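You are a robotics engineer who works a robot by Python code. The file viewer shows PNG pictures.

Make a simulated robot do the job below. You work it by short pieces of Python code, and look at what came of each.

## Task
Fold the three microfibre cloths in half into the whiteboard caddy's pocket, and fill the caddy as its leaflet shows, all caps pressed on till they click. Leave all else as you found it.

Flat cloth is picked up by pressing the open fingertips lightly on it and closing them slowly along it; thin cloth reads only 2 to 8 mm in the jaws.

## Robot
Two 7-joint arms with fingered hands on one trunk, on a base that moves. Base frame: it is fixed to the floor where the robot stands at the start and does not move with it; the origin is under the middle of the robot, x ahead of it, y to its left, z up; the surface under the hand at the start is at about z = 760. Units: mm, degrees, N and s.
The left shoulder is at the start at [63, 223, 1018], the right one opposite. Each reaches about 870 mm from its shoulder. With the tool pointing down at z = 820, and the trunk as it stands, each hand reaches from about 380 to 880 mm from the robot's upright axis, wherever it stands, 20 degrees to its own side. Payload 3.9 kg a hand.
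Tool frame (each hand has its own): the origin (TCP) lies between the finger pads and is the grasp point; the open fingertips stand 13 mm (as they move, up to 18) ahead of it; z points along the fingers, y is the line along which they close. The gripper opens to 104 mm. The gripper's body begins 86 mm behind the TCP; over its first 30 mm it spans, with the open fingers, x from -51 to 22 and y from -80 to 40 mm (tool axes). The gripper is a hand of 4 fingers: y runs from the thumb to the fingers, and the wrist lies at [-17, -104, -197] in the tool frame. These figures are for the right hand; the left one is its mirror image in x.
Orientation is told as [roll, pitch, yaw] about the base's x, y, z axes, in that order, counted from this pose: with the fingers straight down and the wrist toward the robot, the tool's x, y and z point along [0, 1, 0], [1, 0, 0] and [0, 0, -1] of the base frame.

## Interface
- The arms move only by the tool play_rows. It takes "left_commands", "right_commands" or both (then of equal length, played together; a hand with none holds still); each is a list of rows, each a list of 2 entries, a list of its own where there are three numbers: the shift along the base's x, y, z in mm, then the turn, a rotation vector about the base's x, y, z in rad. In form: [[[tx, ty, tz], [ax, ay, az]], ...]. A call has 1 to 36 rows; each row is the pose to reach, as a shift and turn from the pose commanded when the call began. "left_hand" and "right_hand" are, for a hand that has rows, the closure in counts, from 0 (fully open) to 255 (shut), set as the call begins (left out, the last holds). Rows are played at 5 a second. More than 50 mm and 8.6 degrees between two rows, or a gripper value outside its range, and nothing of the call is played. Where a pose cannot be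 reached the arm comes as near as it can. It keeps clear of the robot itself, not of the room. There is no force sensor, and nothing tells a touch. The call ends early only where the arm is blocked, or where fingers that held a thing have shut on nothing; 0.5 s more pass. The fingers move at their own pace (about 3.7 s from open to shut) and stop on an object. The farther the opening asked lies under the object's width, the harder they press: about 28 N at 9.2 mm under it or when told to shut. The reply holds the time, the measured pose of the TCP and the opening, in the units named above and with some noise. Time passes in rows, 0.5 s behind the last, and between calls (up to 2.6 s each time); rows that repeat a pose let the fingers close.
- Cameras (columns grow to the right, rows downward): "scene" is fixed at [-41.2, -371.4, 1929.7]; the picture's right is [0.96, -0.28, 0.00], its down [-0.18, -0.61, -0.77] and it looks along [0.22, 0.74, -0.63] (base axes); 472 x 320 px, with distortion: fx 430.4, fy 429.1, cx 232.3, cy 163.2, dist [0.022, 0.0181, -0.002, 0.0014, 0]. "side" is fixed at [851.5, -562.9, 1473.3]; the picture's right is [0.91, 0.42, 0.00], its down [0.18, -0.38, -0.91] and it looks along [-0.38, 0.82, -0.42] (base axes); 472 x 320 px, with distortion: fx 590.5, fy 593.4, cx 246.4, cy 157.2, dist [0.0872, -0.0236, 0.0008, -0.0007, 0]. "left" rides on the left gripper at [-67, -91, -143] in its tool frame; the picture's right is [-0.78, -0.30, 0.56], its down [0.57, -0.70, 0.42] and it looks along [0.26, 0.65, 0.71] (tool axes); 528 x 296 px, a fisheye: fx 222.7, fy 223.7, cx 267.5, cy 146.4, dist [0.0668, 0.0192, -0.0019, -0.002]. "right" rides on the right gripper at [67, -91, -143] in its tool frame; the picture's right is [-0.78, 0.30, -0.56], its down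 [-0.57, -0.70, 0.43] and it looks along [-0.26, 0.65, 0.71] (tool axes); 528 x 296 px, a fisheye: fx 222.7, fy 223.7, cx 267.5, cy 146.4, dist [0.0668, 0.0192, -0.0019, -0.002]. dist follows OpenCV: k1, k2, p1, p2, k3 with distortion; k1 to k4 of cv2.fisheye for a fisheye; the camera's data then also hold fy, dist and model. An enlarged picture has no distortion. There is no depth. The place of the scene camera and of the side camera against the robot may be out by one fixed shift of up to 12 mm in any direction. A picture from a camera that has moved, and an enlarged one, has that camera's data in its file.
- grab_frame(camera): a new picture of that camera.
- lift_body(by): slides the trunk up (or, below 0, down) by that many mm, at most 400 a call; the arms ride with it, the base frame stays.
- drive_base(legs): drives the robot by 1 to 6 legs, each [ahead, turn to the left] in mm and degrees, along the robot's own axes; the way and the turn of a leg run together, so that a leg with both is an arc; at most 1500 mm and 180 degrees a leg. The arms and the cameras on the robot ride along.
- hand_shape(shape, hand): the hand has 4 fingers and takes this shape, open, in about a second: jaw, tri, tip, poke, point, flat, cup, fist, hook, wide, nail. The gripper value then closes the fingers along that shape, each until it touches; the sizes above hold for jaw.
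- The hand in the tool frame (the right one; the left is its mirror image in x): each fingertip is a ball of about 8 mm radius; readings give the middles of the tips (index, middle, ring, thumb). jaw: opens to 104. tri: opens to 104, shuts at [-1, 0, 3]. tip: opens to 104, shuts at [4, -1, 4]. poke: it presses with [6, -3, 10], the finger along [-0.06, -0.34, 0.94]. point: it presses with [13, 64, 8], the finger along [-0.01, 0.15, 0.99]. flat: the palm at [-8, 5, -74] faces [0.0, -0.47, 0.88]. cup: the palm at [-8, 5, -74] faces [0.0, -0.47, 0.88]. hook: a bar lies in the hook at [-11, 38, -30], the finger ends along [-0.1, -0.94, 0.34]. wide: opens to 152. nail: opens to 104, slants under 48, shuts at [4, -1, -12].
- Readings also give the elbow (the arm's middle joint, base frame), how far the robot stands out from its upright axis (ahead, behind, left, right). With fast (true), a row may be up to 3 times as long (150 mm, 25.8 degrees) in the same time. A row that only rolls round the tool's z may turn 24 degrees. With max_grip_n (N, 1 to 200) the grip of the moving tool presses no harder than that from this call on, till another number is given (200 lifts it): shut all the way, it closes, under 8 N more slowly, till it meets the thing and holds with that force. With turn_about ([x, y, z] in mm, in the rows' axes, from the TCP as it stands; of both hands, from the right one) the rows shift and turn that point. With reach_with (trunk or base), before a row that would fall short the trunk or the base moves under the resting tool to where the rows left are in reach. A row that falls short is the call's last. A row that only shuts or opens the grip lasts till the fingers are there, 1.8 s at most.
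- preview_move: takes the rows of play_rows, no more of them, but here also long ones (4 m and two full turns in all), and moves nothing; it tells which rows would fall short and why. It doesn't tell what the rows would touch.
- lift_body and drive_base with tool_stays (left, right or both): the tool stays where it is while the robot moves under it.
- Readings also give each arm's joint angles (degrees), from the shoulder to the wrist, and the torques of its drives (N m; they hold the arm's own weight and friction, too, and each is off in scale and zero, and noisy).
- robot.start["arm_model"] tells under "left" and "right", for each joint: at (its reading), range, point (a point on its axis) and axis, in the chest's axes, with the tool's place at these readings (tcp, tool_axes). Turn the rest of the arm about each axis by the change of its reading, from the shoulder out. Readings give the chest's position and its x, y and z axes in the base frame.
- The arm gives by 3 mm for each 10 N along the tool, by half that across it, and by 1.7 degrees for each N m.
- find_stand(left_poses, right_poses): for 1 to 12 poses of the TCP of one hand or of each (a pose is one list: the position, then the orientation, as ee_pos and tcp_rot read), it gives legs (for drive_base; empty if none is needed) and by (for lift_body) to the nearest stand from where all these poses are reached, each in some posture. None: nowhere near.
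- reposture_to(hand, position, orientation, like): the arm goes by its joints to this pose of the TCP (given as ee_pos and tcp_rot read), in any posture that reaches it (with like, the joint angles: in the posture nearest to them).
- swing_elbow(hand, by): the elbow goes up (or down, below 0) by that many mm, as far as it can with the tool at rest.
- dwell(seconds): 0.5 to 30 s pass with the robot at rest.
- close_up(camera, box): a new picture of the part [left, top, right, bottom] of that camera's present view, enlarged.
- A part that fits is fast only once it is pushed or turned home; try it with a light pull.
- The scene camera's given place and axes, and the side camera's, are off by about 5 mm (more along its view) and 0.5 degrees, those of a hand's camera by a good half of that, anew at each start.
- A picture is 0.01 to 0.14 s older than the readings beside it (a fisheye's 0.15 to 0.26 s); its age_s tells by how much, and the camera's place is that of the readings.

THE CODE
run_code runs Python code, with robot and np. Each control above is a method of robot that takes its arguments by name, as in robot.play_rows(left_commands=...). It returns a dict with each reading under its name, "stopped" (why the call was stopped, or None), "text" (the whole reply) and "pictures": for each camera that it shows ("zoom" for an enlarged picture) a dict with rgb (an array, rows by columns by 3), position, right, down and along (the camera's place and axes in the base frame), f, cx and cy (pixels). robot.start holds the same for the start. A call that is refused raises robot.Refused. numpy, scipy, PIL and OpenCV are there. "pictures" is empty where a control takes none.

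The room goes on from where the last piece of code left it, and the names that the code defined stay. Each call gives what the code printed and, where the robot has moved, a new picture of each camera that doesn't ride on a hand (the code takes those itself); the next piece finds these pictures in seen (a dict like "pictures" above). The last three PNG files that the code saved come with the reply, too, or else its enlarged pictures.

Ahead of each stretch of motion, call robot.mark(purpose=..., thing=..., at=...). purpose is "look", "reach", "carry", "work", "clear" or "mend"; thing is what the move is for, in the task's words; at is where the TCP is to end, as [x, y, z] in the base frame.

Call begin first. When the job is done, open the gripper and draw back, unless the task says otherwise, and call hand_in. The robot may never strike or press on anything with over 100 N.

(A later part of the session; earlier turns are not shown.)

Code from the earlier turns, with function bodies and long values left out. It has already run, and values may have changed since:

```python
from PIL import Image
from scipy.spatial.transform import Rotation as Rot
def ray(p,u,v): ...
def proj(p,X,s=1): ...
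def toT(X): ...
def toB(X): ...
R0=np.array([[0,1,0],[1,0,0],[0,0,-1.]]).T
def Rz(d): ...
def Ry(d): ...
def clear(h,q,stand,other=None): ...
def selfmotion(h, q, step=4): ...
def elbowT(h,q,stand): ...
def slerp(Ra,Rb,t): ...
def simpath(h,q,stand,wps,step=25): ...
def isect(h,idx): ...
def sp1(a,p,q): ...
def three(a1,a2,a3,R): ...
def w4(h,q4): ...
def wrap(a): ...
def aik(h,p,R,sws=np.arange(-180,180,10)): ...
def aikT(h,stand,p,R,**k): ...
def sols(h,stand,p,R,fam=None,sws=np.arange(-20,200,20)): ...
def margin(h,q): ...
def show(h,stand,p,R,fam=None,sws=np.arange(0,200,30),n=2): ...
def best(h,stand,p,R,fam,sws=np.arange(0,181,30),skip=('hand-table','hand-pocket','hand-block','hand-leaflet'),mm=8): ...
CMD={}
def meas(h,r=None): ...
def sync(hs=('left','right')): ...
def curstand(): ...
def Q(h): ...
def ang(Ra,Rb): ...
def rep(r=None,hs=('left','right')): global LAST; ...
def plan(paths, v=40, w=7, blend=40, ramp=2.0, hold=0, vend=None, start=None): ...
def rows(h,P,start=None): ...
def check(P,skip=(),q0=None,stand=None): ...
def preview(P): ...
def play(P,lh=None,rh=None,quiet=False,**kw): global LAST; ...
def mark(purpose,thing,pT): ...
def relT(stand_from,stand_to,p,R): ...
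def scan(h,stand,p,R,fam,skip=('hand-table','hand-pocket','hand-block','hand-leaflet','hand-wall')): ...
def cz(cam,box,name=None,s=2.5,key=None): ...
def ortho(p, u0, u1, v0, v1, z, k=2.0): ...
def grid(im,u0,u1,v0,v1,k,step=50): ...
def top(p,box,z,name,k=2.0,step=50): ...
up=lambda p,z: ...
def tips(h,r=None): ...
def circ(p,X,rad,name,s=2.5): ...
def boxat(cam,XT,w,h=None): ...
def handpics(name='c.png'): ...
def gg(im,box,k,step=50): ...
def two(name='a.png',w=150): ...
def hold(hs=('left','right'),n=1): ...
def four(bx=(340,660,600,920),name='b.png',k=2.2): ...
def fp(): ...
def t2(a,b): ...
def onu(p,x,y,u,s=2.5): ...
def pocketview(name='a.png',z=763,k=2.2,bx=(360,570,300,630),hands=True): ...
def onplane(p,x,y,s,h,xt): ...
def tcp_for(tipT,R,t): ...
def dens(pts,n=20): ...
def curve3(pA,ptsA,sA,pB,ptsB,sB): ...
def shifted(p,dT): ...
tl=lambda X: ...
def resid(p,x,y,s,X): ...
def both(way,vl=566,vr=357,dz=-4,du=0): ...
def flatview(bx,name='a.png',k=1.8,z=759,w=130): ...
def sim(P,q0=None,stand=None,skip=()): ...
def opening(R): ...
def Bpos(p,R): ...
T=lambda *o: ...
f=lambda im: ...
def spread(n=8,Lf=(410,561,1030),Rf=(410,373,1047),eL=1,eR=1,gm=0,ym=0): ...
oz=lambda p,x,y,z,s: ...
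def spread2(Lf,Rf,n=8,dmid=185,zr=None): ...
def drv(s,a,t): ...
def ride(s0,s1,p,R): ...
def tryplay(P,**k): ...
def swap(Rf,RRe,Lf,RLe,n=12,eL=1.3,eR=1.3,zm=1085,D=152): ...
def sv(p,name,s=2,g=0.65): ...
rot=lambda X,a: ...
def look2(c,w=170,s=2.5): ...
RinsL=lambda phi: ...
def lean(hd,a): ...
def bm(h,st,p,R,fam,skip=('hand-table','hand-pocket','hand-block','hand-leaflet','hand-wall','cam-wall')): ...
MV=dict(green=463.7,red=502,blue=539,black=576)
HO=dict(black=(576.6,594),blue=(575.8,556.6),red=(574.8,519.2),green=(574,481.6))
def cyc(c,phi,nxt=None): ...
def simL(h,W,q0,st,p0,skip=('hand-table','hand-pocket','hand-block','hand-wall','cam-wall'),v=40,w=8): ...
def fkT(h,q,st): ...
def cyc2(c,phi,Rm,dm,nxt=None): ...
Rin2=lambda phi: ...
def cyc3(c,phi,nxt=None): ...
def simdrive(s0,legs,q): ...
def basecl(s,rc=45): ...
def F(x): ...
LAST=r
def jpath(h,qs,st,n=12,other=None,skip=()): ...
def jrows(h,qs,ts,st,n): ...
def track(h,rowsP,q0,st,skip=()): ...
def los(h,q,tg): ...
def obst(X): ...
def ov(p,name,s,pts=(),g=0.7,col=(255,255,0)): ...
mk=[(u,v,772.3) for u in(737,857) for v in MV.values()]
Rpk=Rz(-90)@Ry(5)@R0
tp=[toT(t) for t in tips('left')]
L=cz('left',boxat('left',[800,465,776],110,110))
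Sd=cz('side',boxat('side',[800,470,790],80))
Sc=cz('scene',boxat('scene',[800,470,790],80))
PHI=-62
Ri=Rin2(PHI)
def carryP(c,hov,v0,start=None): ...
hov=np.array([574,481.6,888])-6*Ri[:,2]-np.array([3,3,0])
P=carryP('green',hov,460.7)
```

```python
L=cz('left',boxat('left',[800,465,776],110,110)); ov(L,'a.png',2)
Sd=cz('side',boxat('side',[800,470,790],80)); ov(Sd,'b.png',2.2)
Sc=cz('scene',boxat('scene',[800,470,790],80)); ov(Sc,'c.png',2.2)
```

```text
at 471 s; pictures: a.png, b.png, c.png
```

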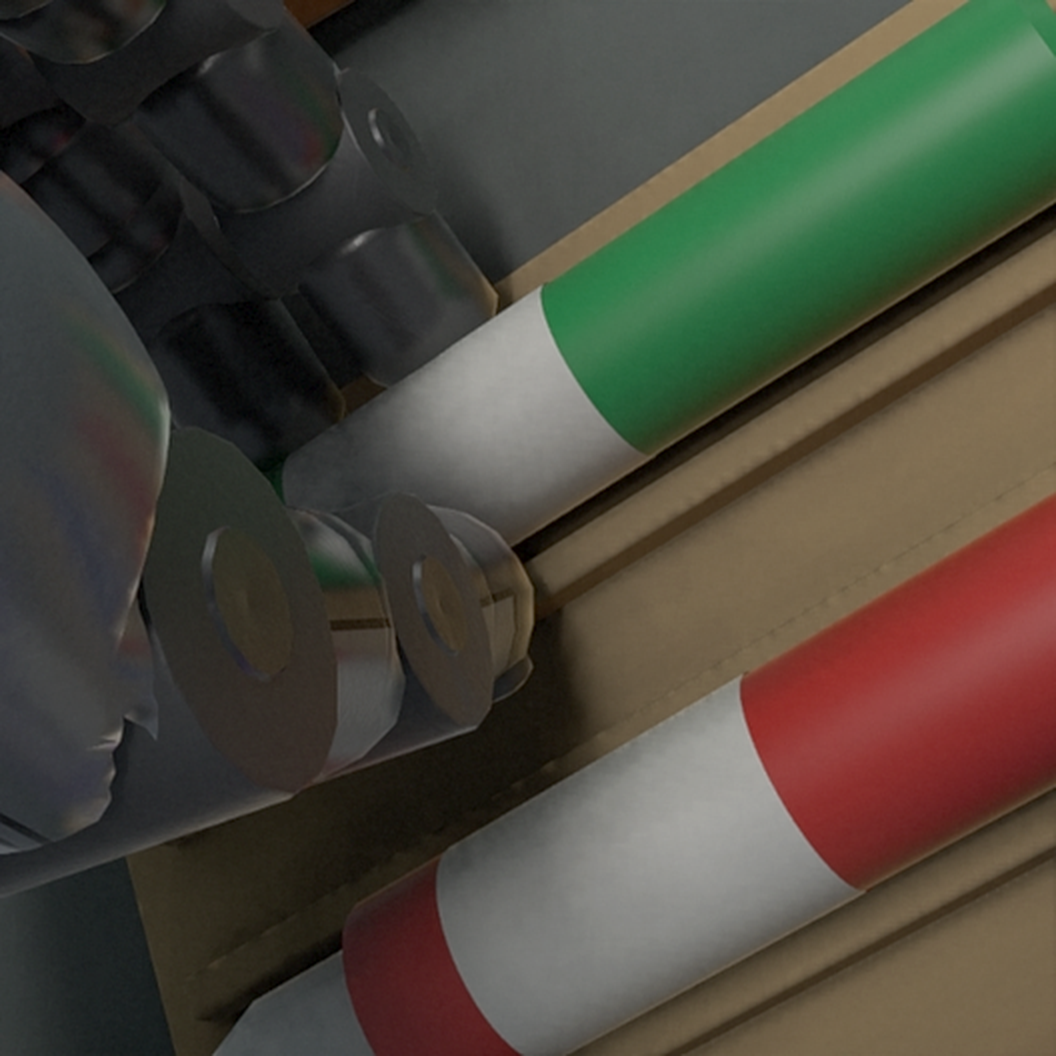

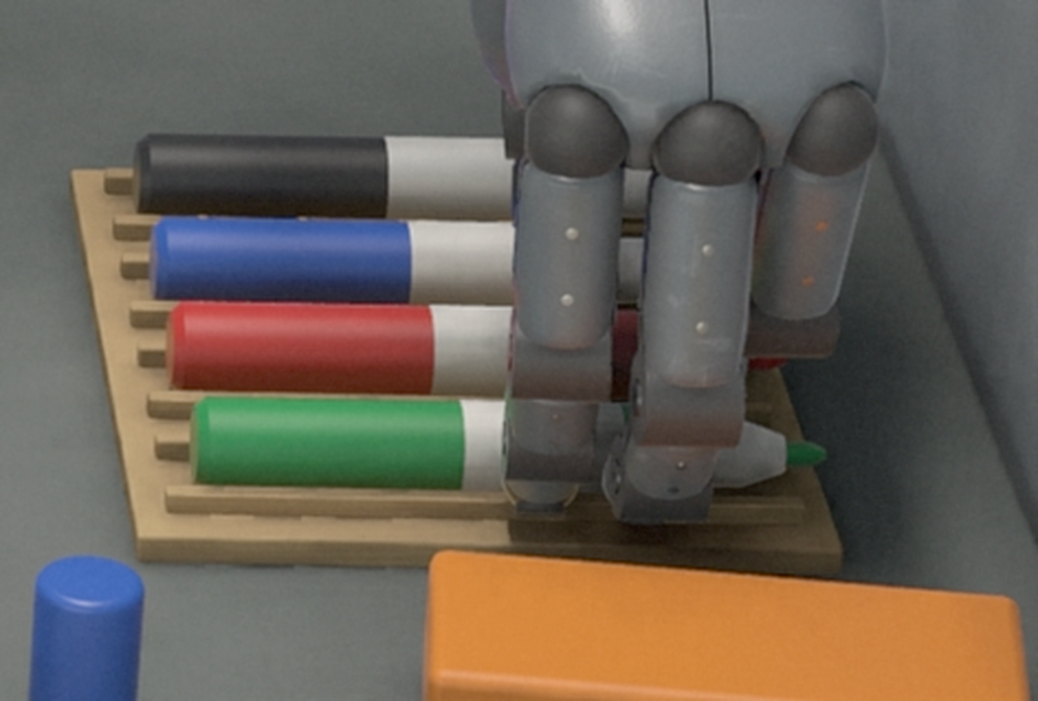

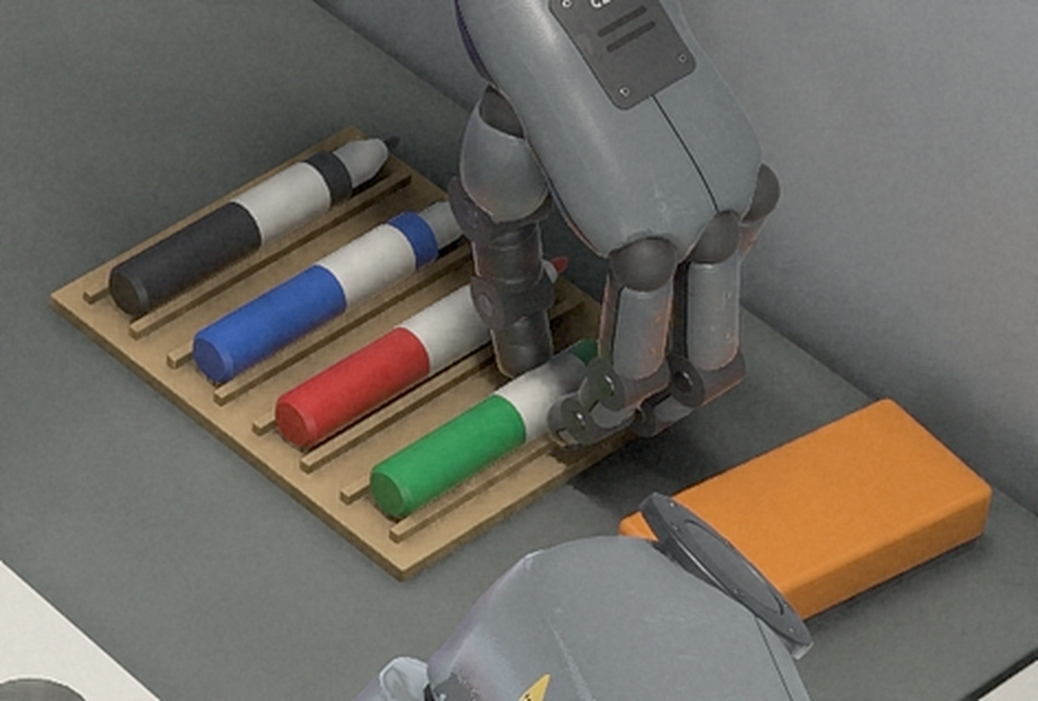

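```python
P=carryP('green',hov,460.7)
if preview(P):
    mark('carry','green marker',hov); tryplay(P); fp()
def holeview(c,z=830,w=80):
    X=[HO[c][0],HO[c][1],z]
    Sd=cz('side',boxat('side',X,w,w)); Sc=cz('scene',boxat('scene',X,w*.75,w*.75)); L=cz('left',boxat('left',X,150,150))
    ov(Sd,'a.png',2); ov(Sc,'b.png',2); ov(L,'c.png',2); return Sd,Sc,L
Sd,Sc,L=holeview('green',850,75)
```

```text
preview: every row is in reach
t 475.7 stopped: None stand [ 114.8  414.2  -22.6 1179.1]
  NOTE ["left joints allow a turn about the tool's z of: [60.0, -190.0]"]
  left [567.6 484.5 887.8] rpy [  89.9    0.  -151.9] err [-0.5  0.6 -0.2] 0.1 w 11.9 q [ 27.  96. -91. 113.  22.  67. -72.] el [ 418.  840. 1192.] [(34, 'cam-block'), (44, 'cam-table')]
left [[-8.7, 15.5, 4.4], [10.8, 13.9, 4.0], [30.2, -4.5, -63.8], [-1.2, -13.3, 2.8]]
right [[8.6, 21.9, 3.7], [-10.2, 22.1, 3.1], [-30.5, 23.0, -0.6], [-0.2, -22.4, 3.2]]
at 476 s; pictures: scene, side, a.png, b.png, c.png
```

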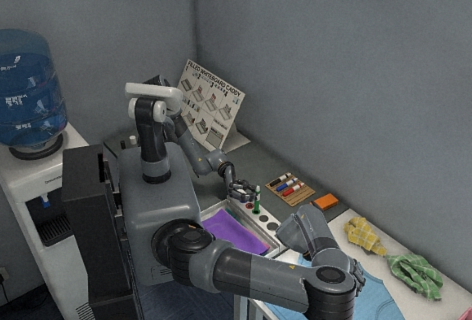

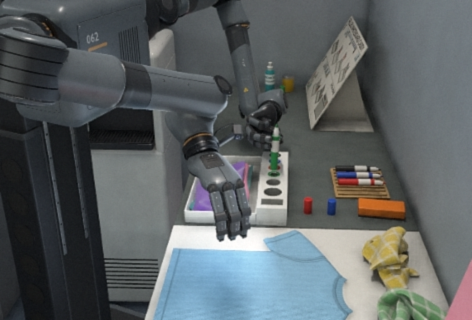

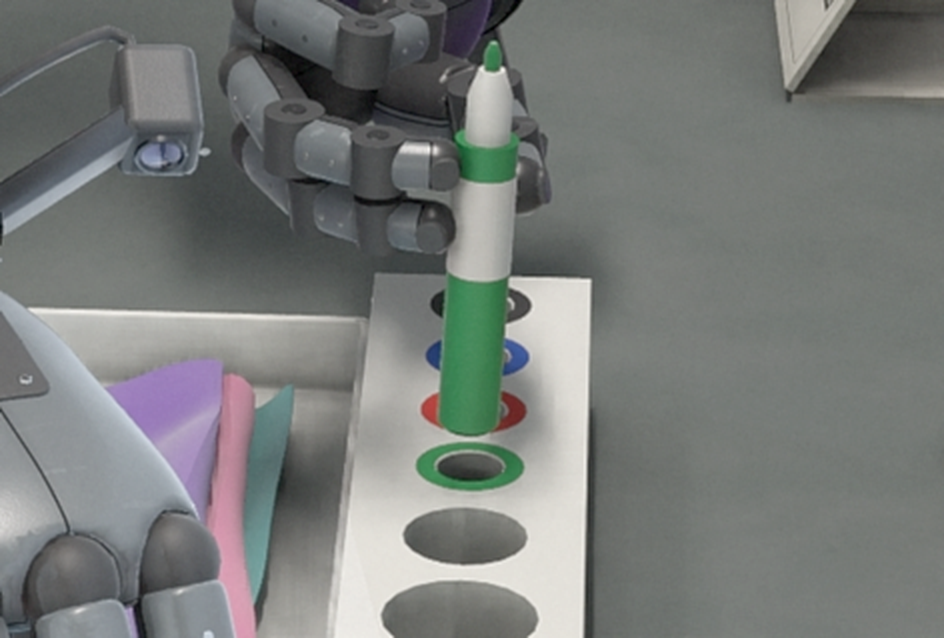

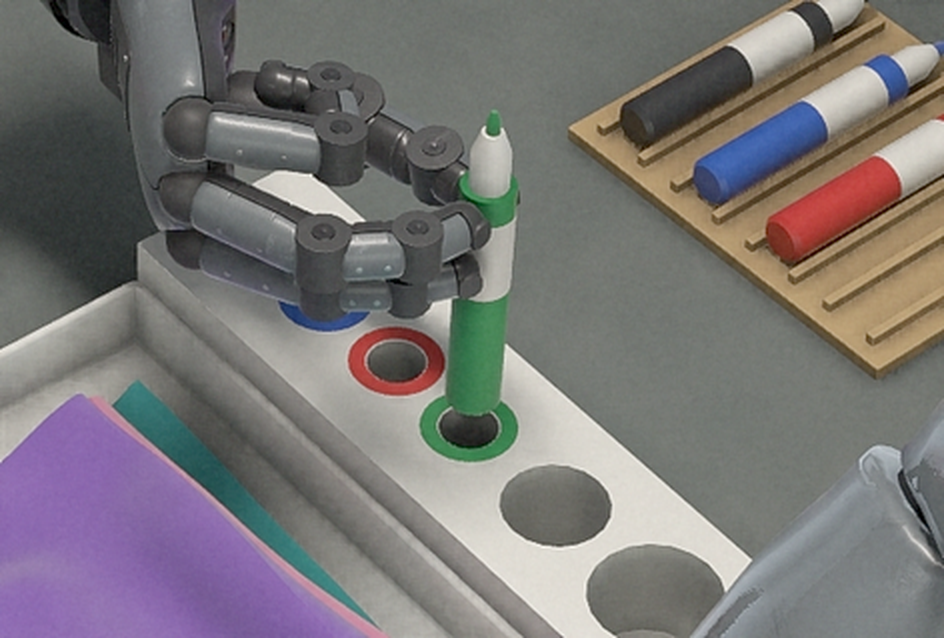

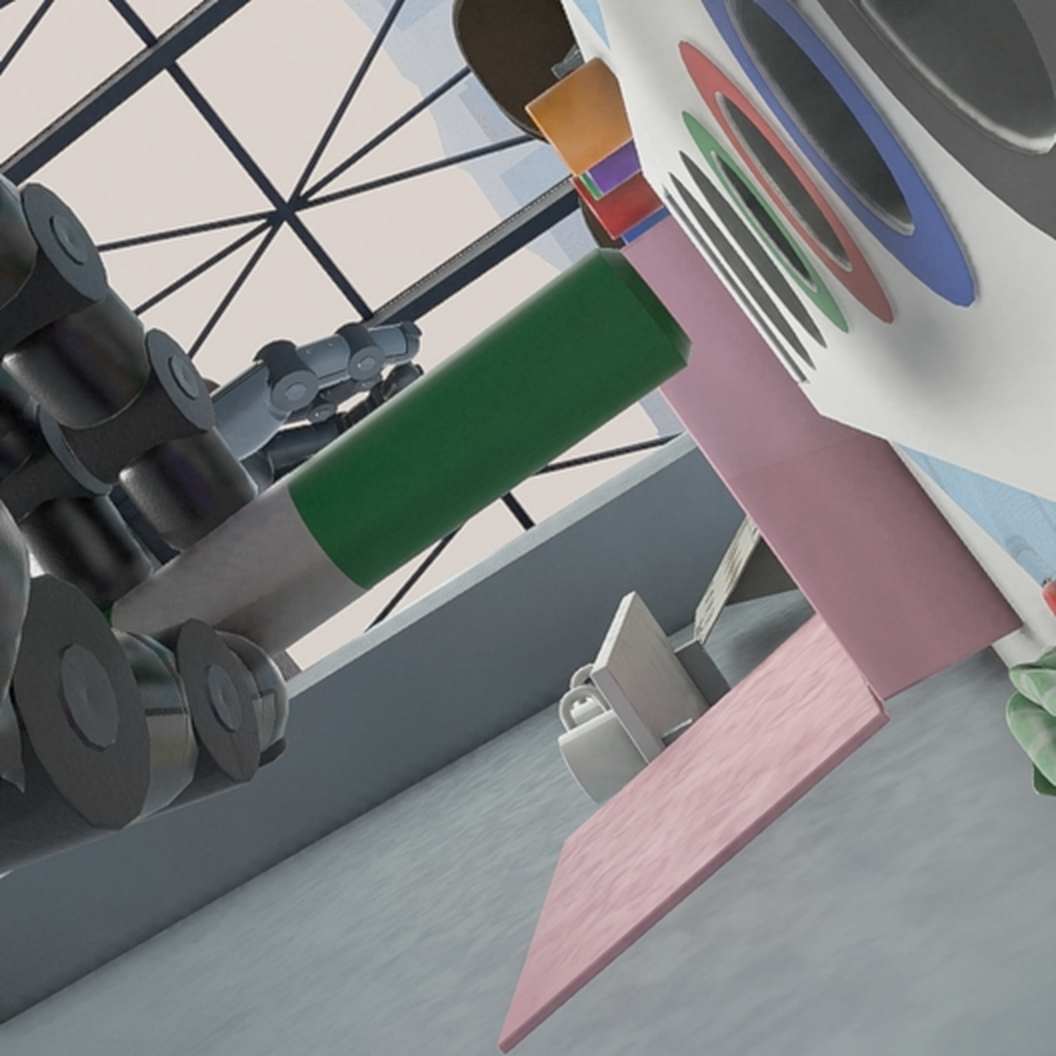

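```python
def plane(p,a,b,s):
    o,d1=ray(p,(a[0]+.5)/s-.5,(a[1]+.5)/s-.5); _,d2=ray(p,(b[0]+.5)/s-.5,(b[1]+.5)/s-.5); n=np.cross(d1,d2); n/=np.linalg.norm(n); return toT(n) if False else (toT(o),toT(o+n)-toT(o))
def axis_at(pls,z):
    A_=np.array([n[:2] for o,n in pls]); b_=np.array([n@o-n[2]*z for o,n in pls]); return np.linalg.lstsq(A_,b_,rcond=None)[0].round(1)
pls=[plane(Sd,(470,420),(485,178),2),plane(Sc,(474,390),(488.5,215),2)]
print('axis z802',axis_at(pls,802.3),'z815',axis_at(pls,815),'z890',axis_at(pls,890))
print('tip',T((Sd,493,42,2),(Sc,494,111,2)),'tail',T((Sd,470,424,2),(Sc,473,397,2)))
print('hole',oz(Sd,470,466,802.3,2),oz(Sc,469,429,802.3,2))
Sk=cz('scene',boxat('scene',[575,650,815],90,90)); cam=CMD['left'][0]+Ri@np.array([-70,-98,-151]); print(cam); ov(Sk,'a.png',2,[cam,cam-[0,0,17],(610,615,802),(543,615,802)])
```

```text
axis z802 [573.2 479.1] z815 [573.7 479.3] z890 [576.7 480. ]
tip (array([578.5, 481.7, 936.3]), [0.1, 0.1]) tail (array([573.8, 479.6, 817.1]), [0.0, 0.0])
hole [574.1 481.7 802.3] [573.4 480.1 802.3]
[583.8 663.2 818. ]
at 476 s; pictures: a.png
```

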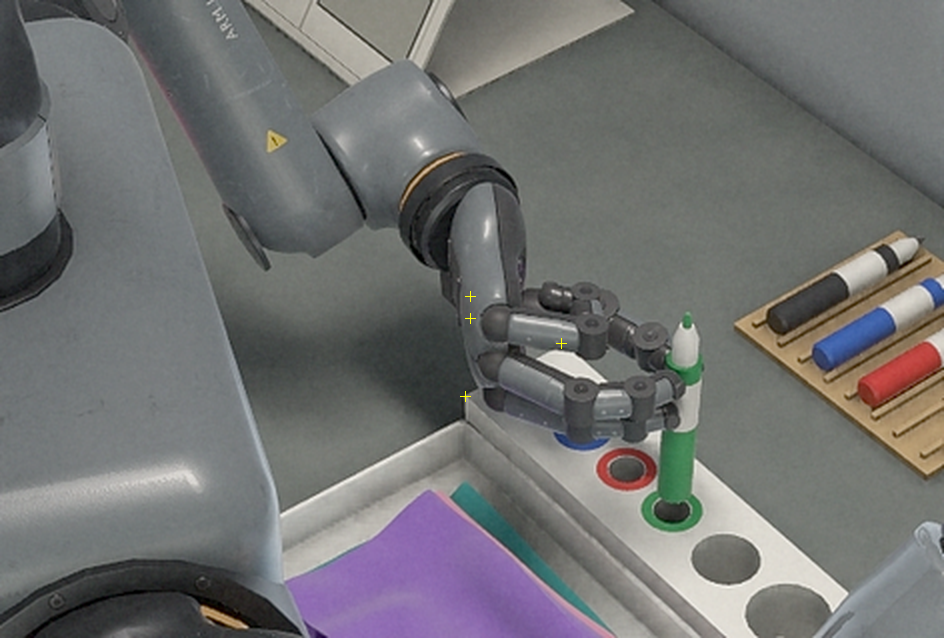

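```python
def upright(tail,tip):
    a=np.array(tip,float)-tail; a/=np.linalg.norm(a); ax=np.cross(a,[0,0,1.]); return Rot.from_rotvec(ax/np.linalg.norm(ax)*np.arcsin(np.linalg.norm(ax))).as_matrix()
tail=np.array([573.8,479.5,817.1]); Cr=upright(tail,[578.5,481.0,936.3]); Rg=Cr@CMD['left'][1]; offg=Cr@(tail-CMD['left'][0]); print(offg)
p1=np.array([574,481,807.])-offg; p2=np.array([574,481,783.])-offg
P=plan({'left':[(p1,Rg),(p2,Rg,6)]},v=7,w=2,blend=3); check(P)
mark('carry','green marker',p2); tryplay(P); fp()
Sd,Sc,L=holeview('green',835,75)
```

```text
[  8.4  -3.5 -70.7]
  sim left rows 7 err 0.1 margin 31 q [ 26.  91. -92. 108.  21.  66. -76.] el [ 426.  836. 1167.] [(13, 'cam-table', 6), (32, 'hand-block', 6), (33, 'cam-block', 1), (43, 'hand-pocket', 6)]
t 477.4 stopped: None stand [ 114.9  414.3  -22.6 1179. ]
  NOTE ["left joints allow a turn about the tool's z of: [60.0, -220.0]"]
  left [566.1 484.8 854. ] rpy [  90.4    2.2 -152. ] err [0.5 0.3 0.3] 0.1 w 11.9 q [ 25.  91. -91. 108.  21.  66. -76.] el [ 425.  837. 1166.] [(13, 'cam-table'), (32, 'hand-block')]
left [[-8.7, 15.5, 4.4], [10.8, 13.9, 4.0], [30.2, -4.5, -63.8], [-1.2, -13.3, 2.8]]
right [[8.6, 21.9, 3.7], [-10.2, 22.1, 3.1], [-30.5, 23.0, -0.6], [-0.2, -22.4, 3.2]]
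at 477 s; pictures: scene, side, a.png, b.png, c.png
```

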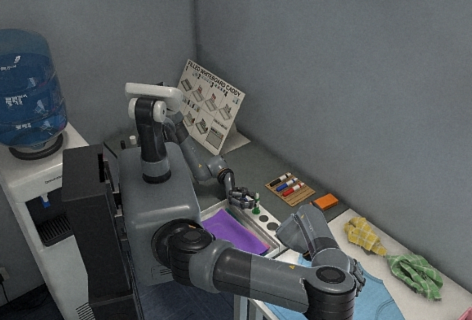

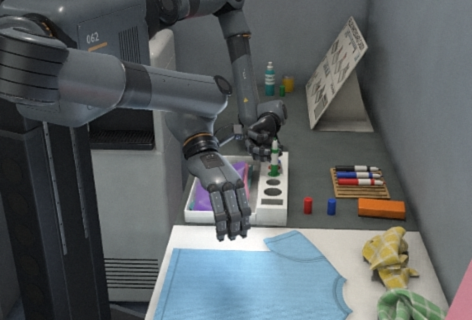

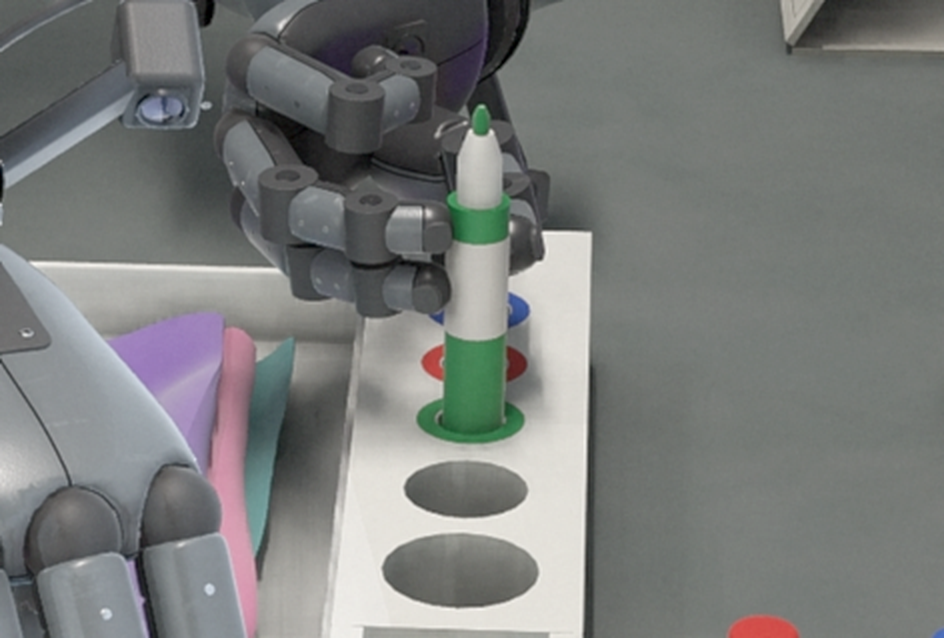

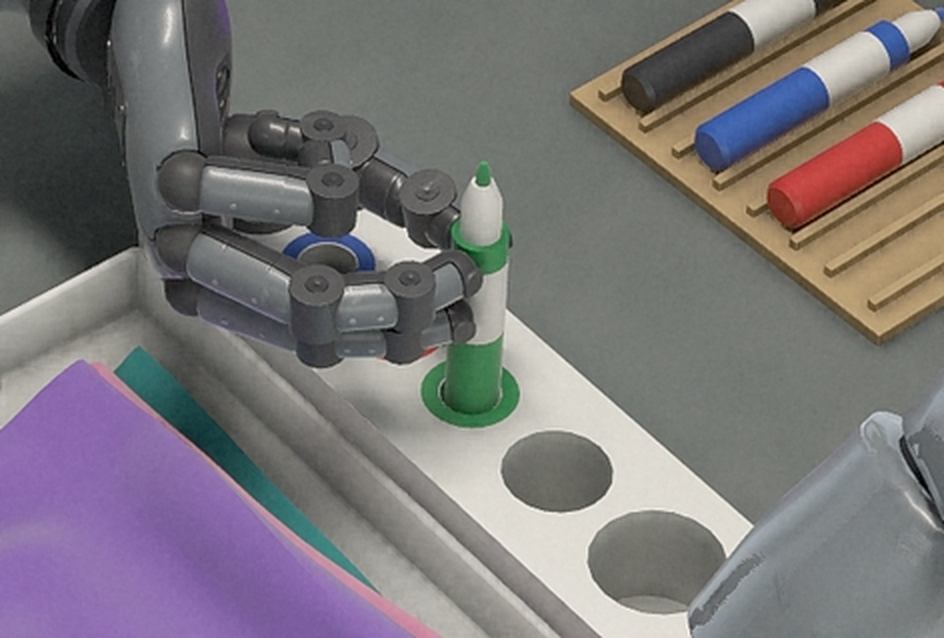

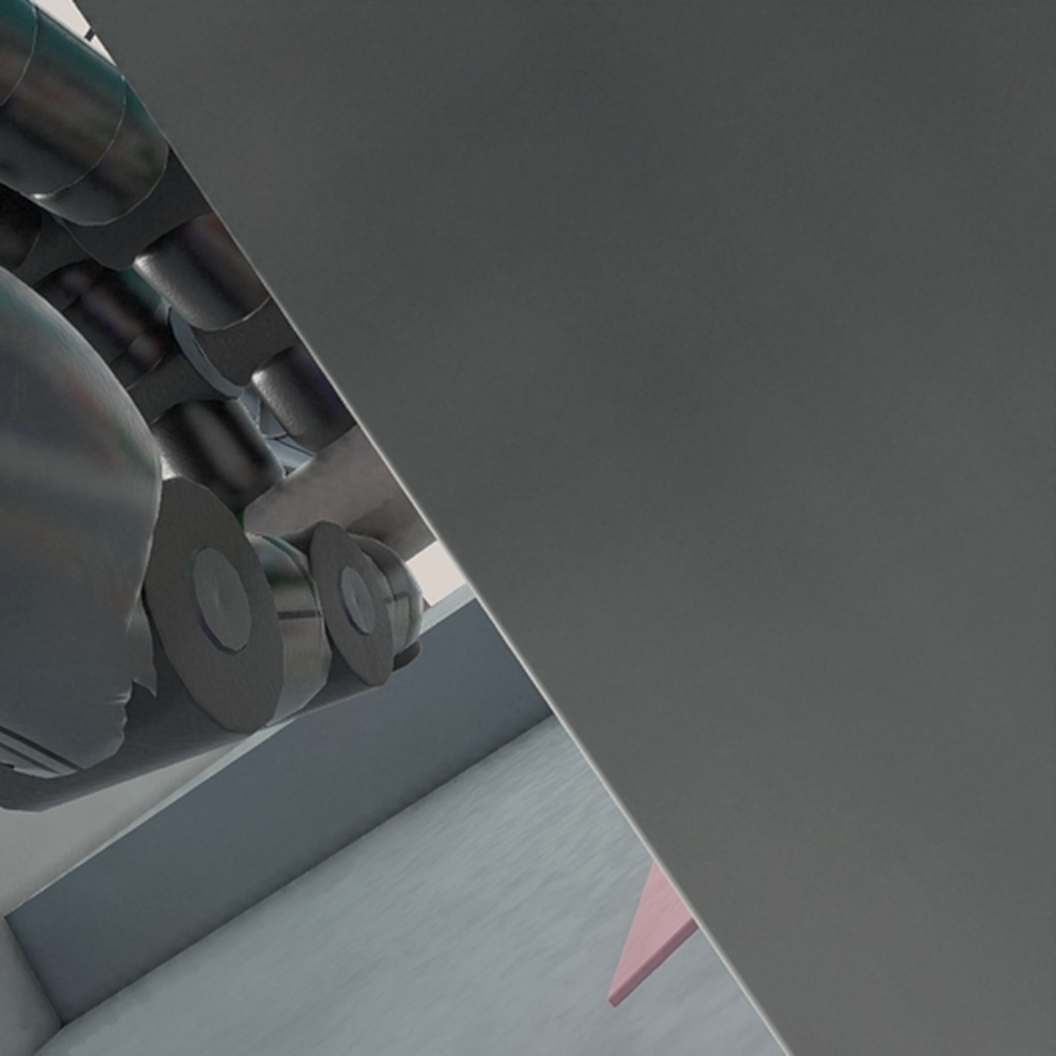

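```python
mk=[(u,v,772.3) for u in(737,857) for v in MV.values()]
Sm=cz('side',boxat('side',[800,520,772],80)); ov(Sm,'a.png',2.5,mk)
Sn=cz('scene',boxat('scene',[800,520,772],72)); ov(Sn,'b.png',2.5,mk)
```

```text
at 477 s; pictures: a.png, b.png
```

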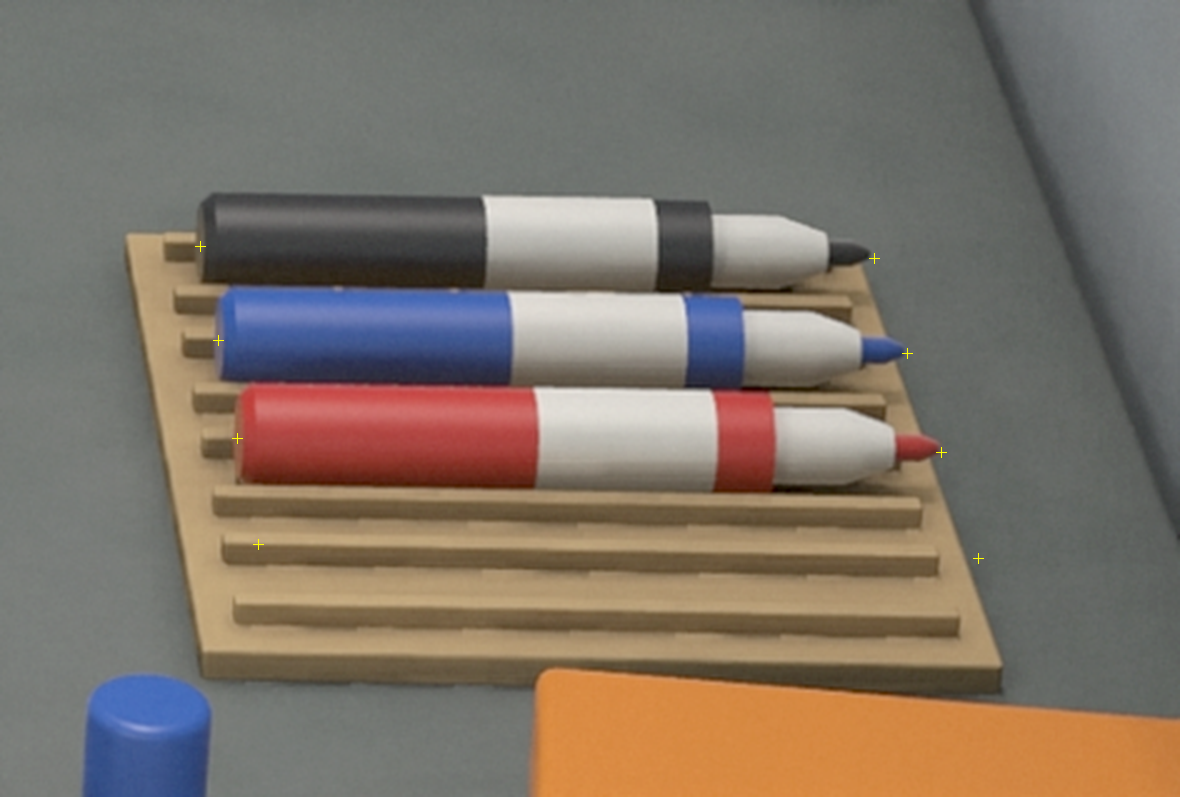

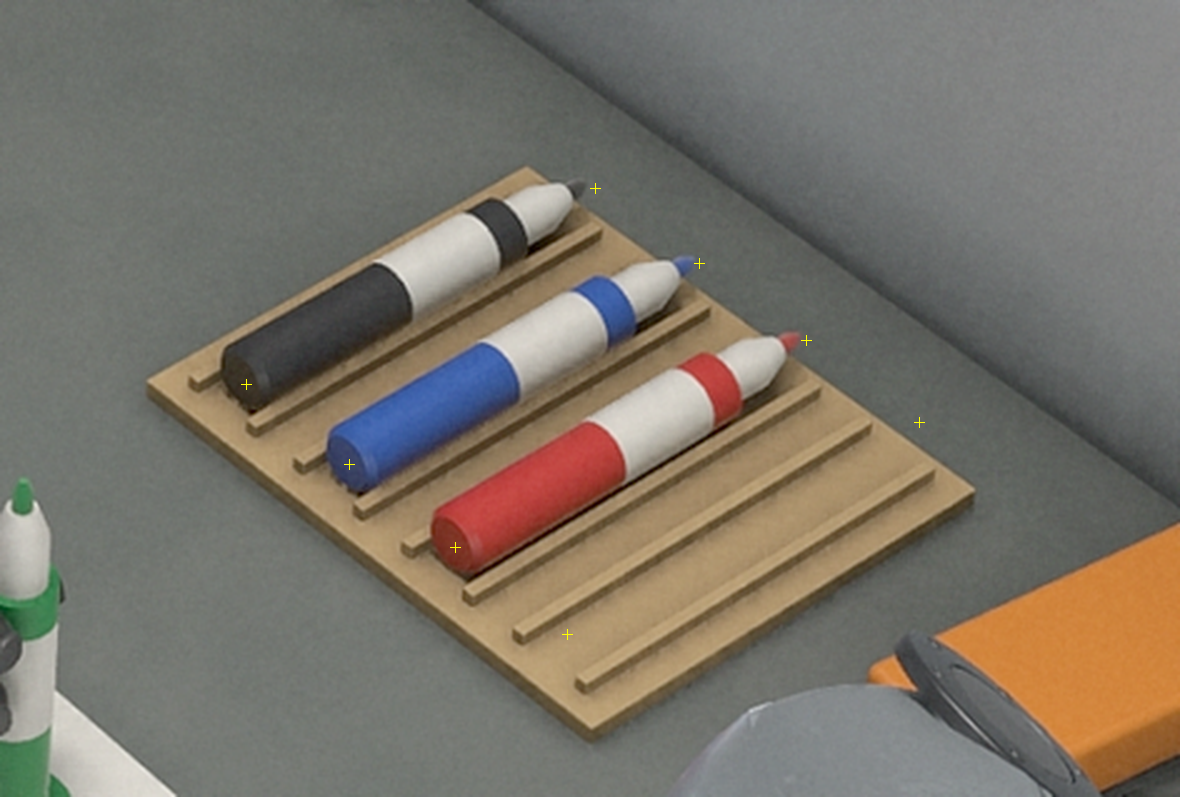

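```python
GV=dict(red=499.8,blue=537,black=574.2)
def backP(nxt):
    p,R=CMD['left']; Rm=slerp(Rpk,Ri,.5); v1=GV[nxt]
    W=[(p-20*R[:,2]+[0,0,10],R,14),(p+[15,48,58],slerp(R,Rm,.2)),((712,v1+22,895),Rm),((805,v1,825),Rpk),((806,v1,797),Rpk,14),((806,v1,780.6),Rpk,6)]
    P=plan({'left':W},v=38,w=7,blend=[10,30,70,14,4]); P['left']=[CMD['left']]*3+P['left']; return P
EXTRA={'green':(HO['green'],10,882)}
P=backP('red'); check(P,skip=('hand-table',))
print([ (p.round(0).tolist()) for p,_ in P['left'][:14]])
if preview(P):
    mark('clear','green marker',P['left'][6][0]); n=7
    tryplay({'left':P['left'][:n]},lh=201,quiet=True) if False else None
    mark('reach','red marker',P['left'][-1][0]); tryplay(P,lh=201); fp()
    L=cz('left',boxat('left',[800,GV['red']+4,776],110,110)); ov(L,'a.png',1.5)
    Sd=cz('side',boxat('side',[690,490,810],170)); ov(Sd,'b.png',2.2)
```

```text
sim left rows 27 err 0.1 margin 26 q [  67.   64. -109.   56.  -19.   48.   80.] el [ 545.  700. 1157.] [(13, 'cam-table', 0), (32, 'hand-block', 0), (34, 'wrist-wall', 23), (43, 'hand-pocket', 0)]
[[566.0, 485.0, 854.0], [566.0, 485.0, 854.0], [566.0, 485.0, 854.0], [561.0, 493.0, 858.0], [558.0, 502.0, 865.0], [566.0, 515.0, 884.0], [582.0, 529.0, 905.0], [601.0, 531.0, 909.0], [621.0, 529.0, 907.0], [641.0, 528.0, 904.0], [661.0, 526.0, 901.0], [681.0, 524.0, 899.0], [699.0, 522.0, 895.0], [715.0, 520.0, 889.0]]
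  preview: every row is in reach
t 483.9 stopped: None stand [ 115.   414.2  -22.6 1179. ]
  NOTE ["left joints allow a turn about the tool's z of: [30.0, -60.0]"]
  left [806.7 500.  780.6] rpy [  0.    4.9 -90.1] err [0.7 0.2 0. ] 0.1 w 21.3 q [  68.   64. -110.   56.  -18.   48.   80.] el [ 544.  699. 1158.] [(33, 'wrist-wall'), (83, 'hand-table')]
left [[-8.3, 19.0, 4.1], [10.9, 19.1, 4.0], [30.2, -7.2, -54.2], [0.5, -20.2, 2.5]]
right [[8.6, 21.9, 3.7], [-10.2, 22.1, 3.1], [-30.5, 23.0, -0.6], [-0.2, -22.4, 3.2]]
at 484 s; pictures: scene, side, a.png, b.png
```

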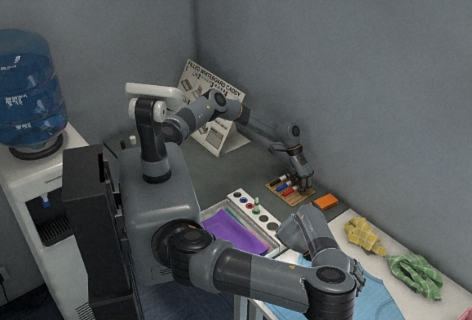

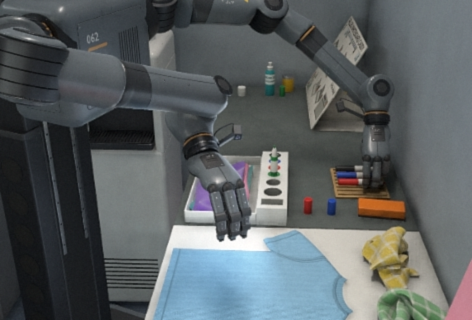

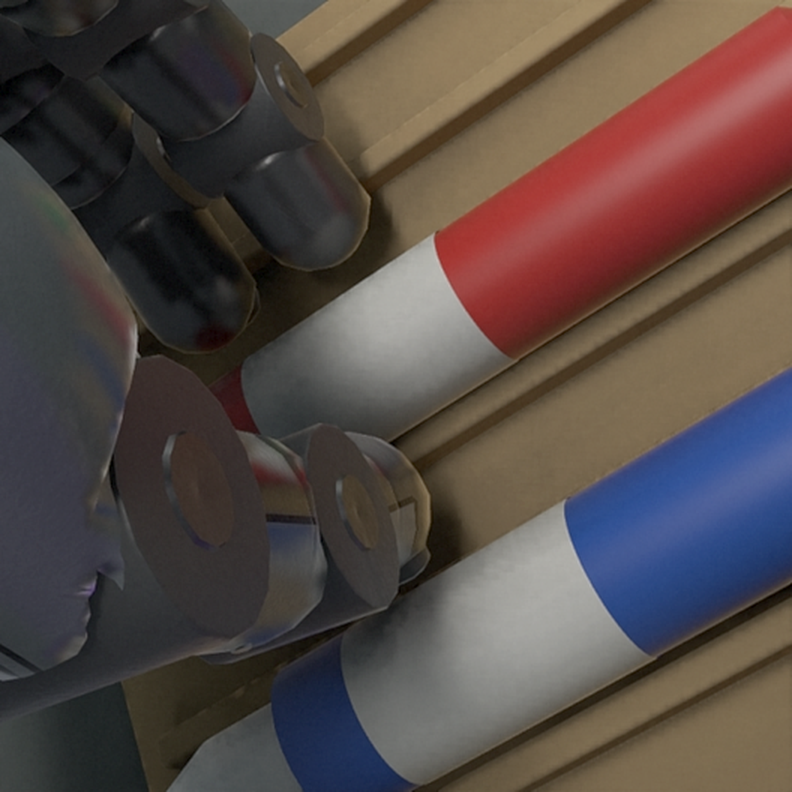

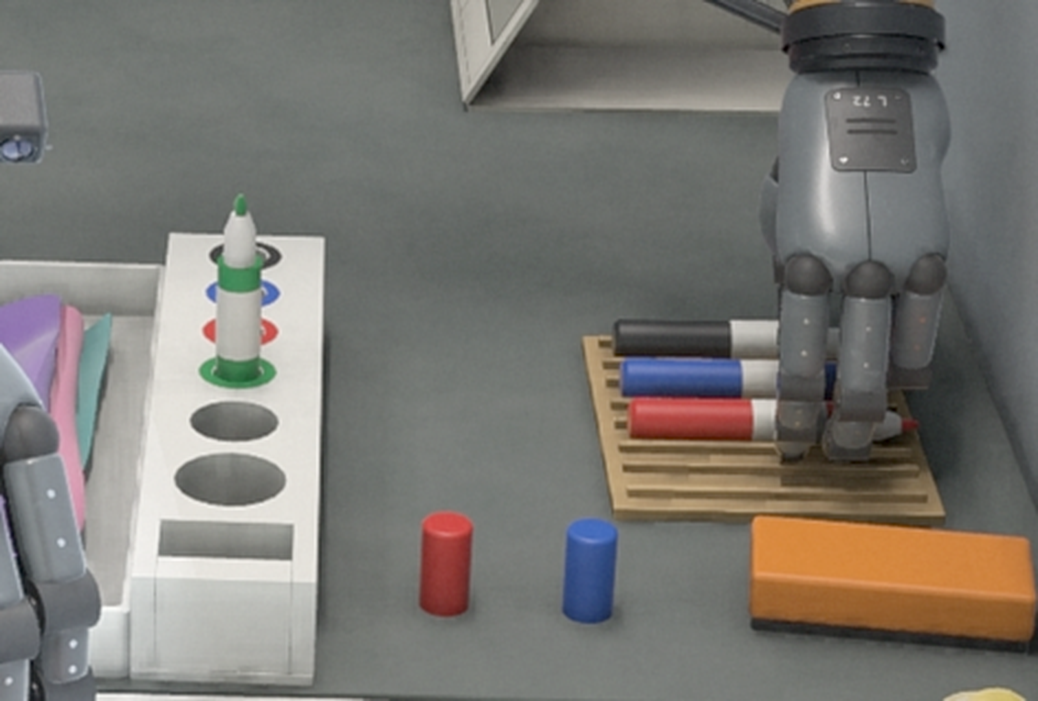

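```python
HO={k:(u,v-0.6) for k,(u,v) in HO.items()}; offg=np.array([8.9,-3.5,-70.7]); Ri=Rg
def pick_carry(c):
    v0=GV[c]; hov=np.array([*HO[c],810.])-offg
    mark('reach',c+' marker',CMD['left'][0]); tryplay(hold(['left'],2),lh=255,max_grip_n=15,quiet=True); print('w',LAST['left_width'])
    P=carryP(c,hov,v0); check(P,skip=('hand-table',))
    if 10<LAST['left_width']<19 and preview(P):
        mark('carry',c+' marker',hov); tryplay(P); fp()
pick_carry('red'); Sd,Sc,L=holeview('red',850,75)
```

```text
w 8.6
  sim left rows 20 err 0.1 margin 28 q [ 18.  98. -84. 109.  19.  71. -73.] el [ 406.  847. 1194.] [(35, 'wrist-wall', 0), (40, 'cam-table', 19), (58, 'hand-block', 19), (70, 'hand-pocket', 19)]
at 485 s; pictures: scene, side, a.png, b.png, c.png
```

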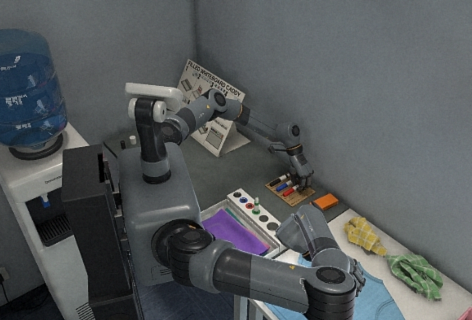

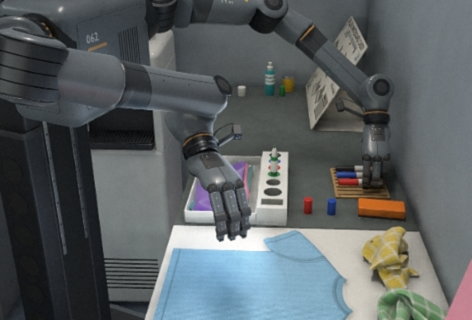

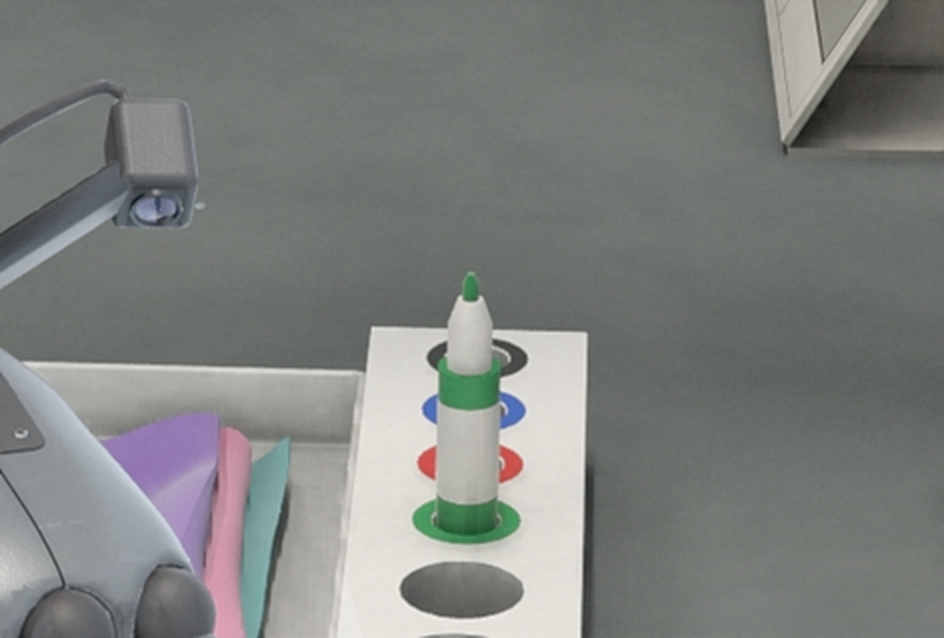

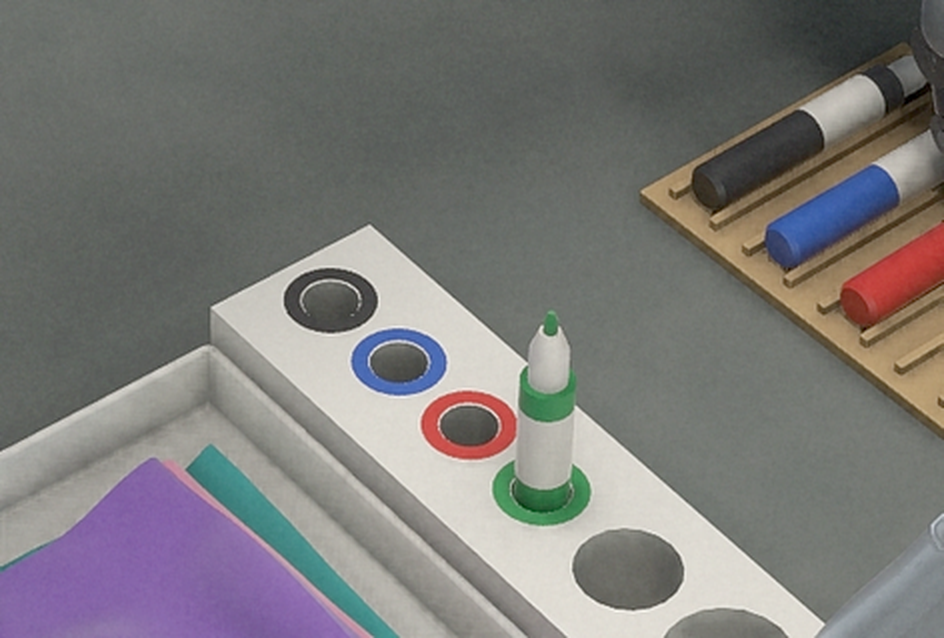

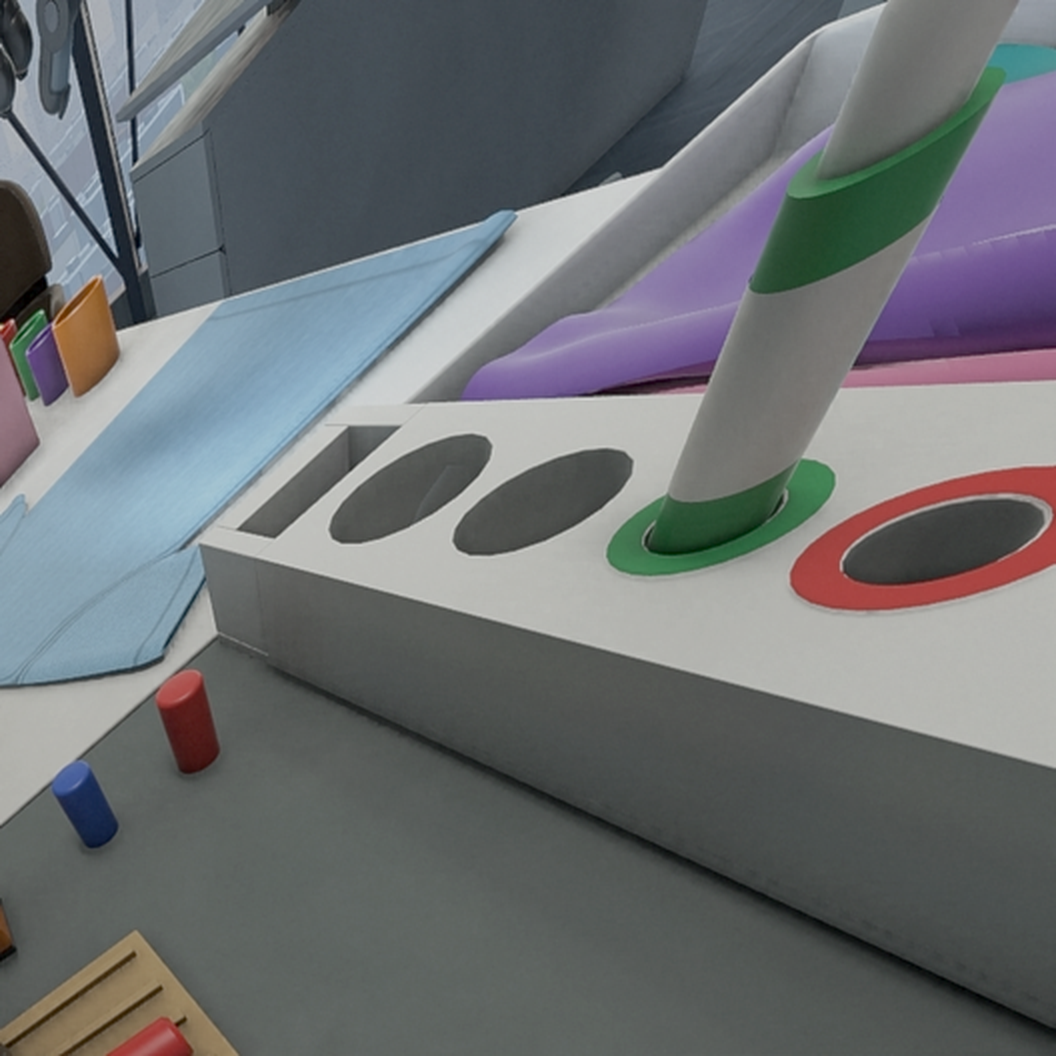

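```python
rep(hs=('left',)); fp()
L=cz('left',boxat('left',[800,504,776],110,110)); ov(L,'a.png',2)
Sd=cz('side',boxat('side',[800,505,790],80)); ov(Sd,'b.png',2.2)
Sc=cz('scene',boxat('scene',[800,505,790],72)); ov(Sc,'c.png',2.2)
```

```text
t 485.4 stopped: None stand [ 114.2  414.   -22.6 1178.8]
  NOTE ["left joints allow a turn about the tool's z of: [30.0, -60.0]"]
  left [806.2 499.8 782. ] rpy [  0.1   4.9 -90.1] err [ 0.2 -0.   1.4] 0.2 w 8.6 q [  68.   64. -110.   56.  -18.   48.   80.] el [ 545.  700. 1159.] [(34, 'wrist-wall'), (83, 'hand-table')]
left [[-8.0, 11.9, 3.7], [11.2, 11.7, 3.7], [30.3, -6.7, -61.0], [0.5, -13.4, 3.2]]
right [[8.6, 21.9, 3.7], [-10.2, 22.1, 3.1], [-30.5, 23.0, -0.6], [-0.2, -22.4, 3.2]]
at 485 s; pictures: a.png, b.png, c.png
```

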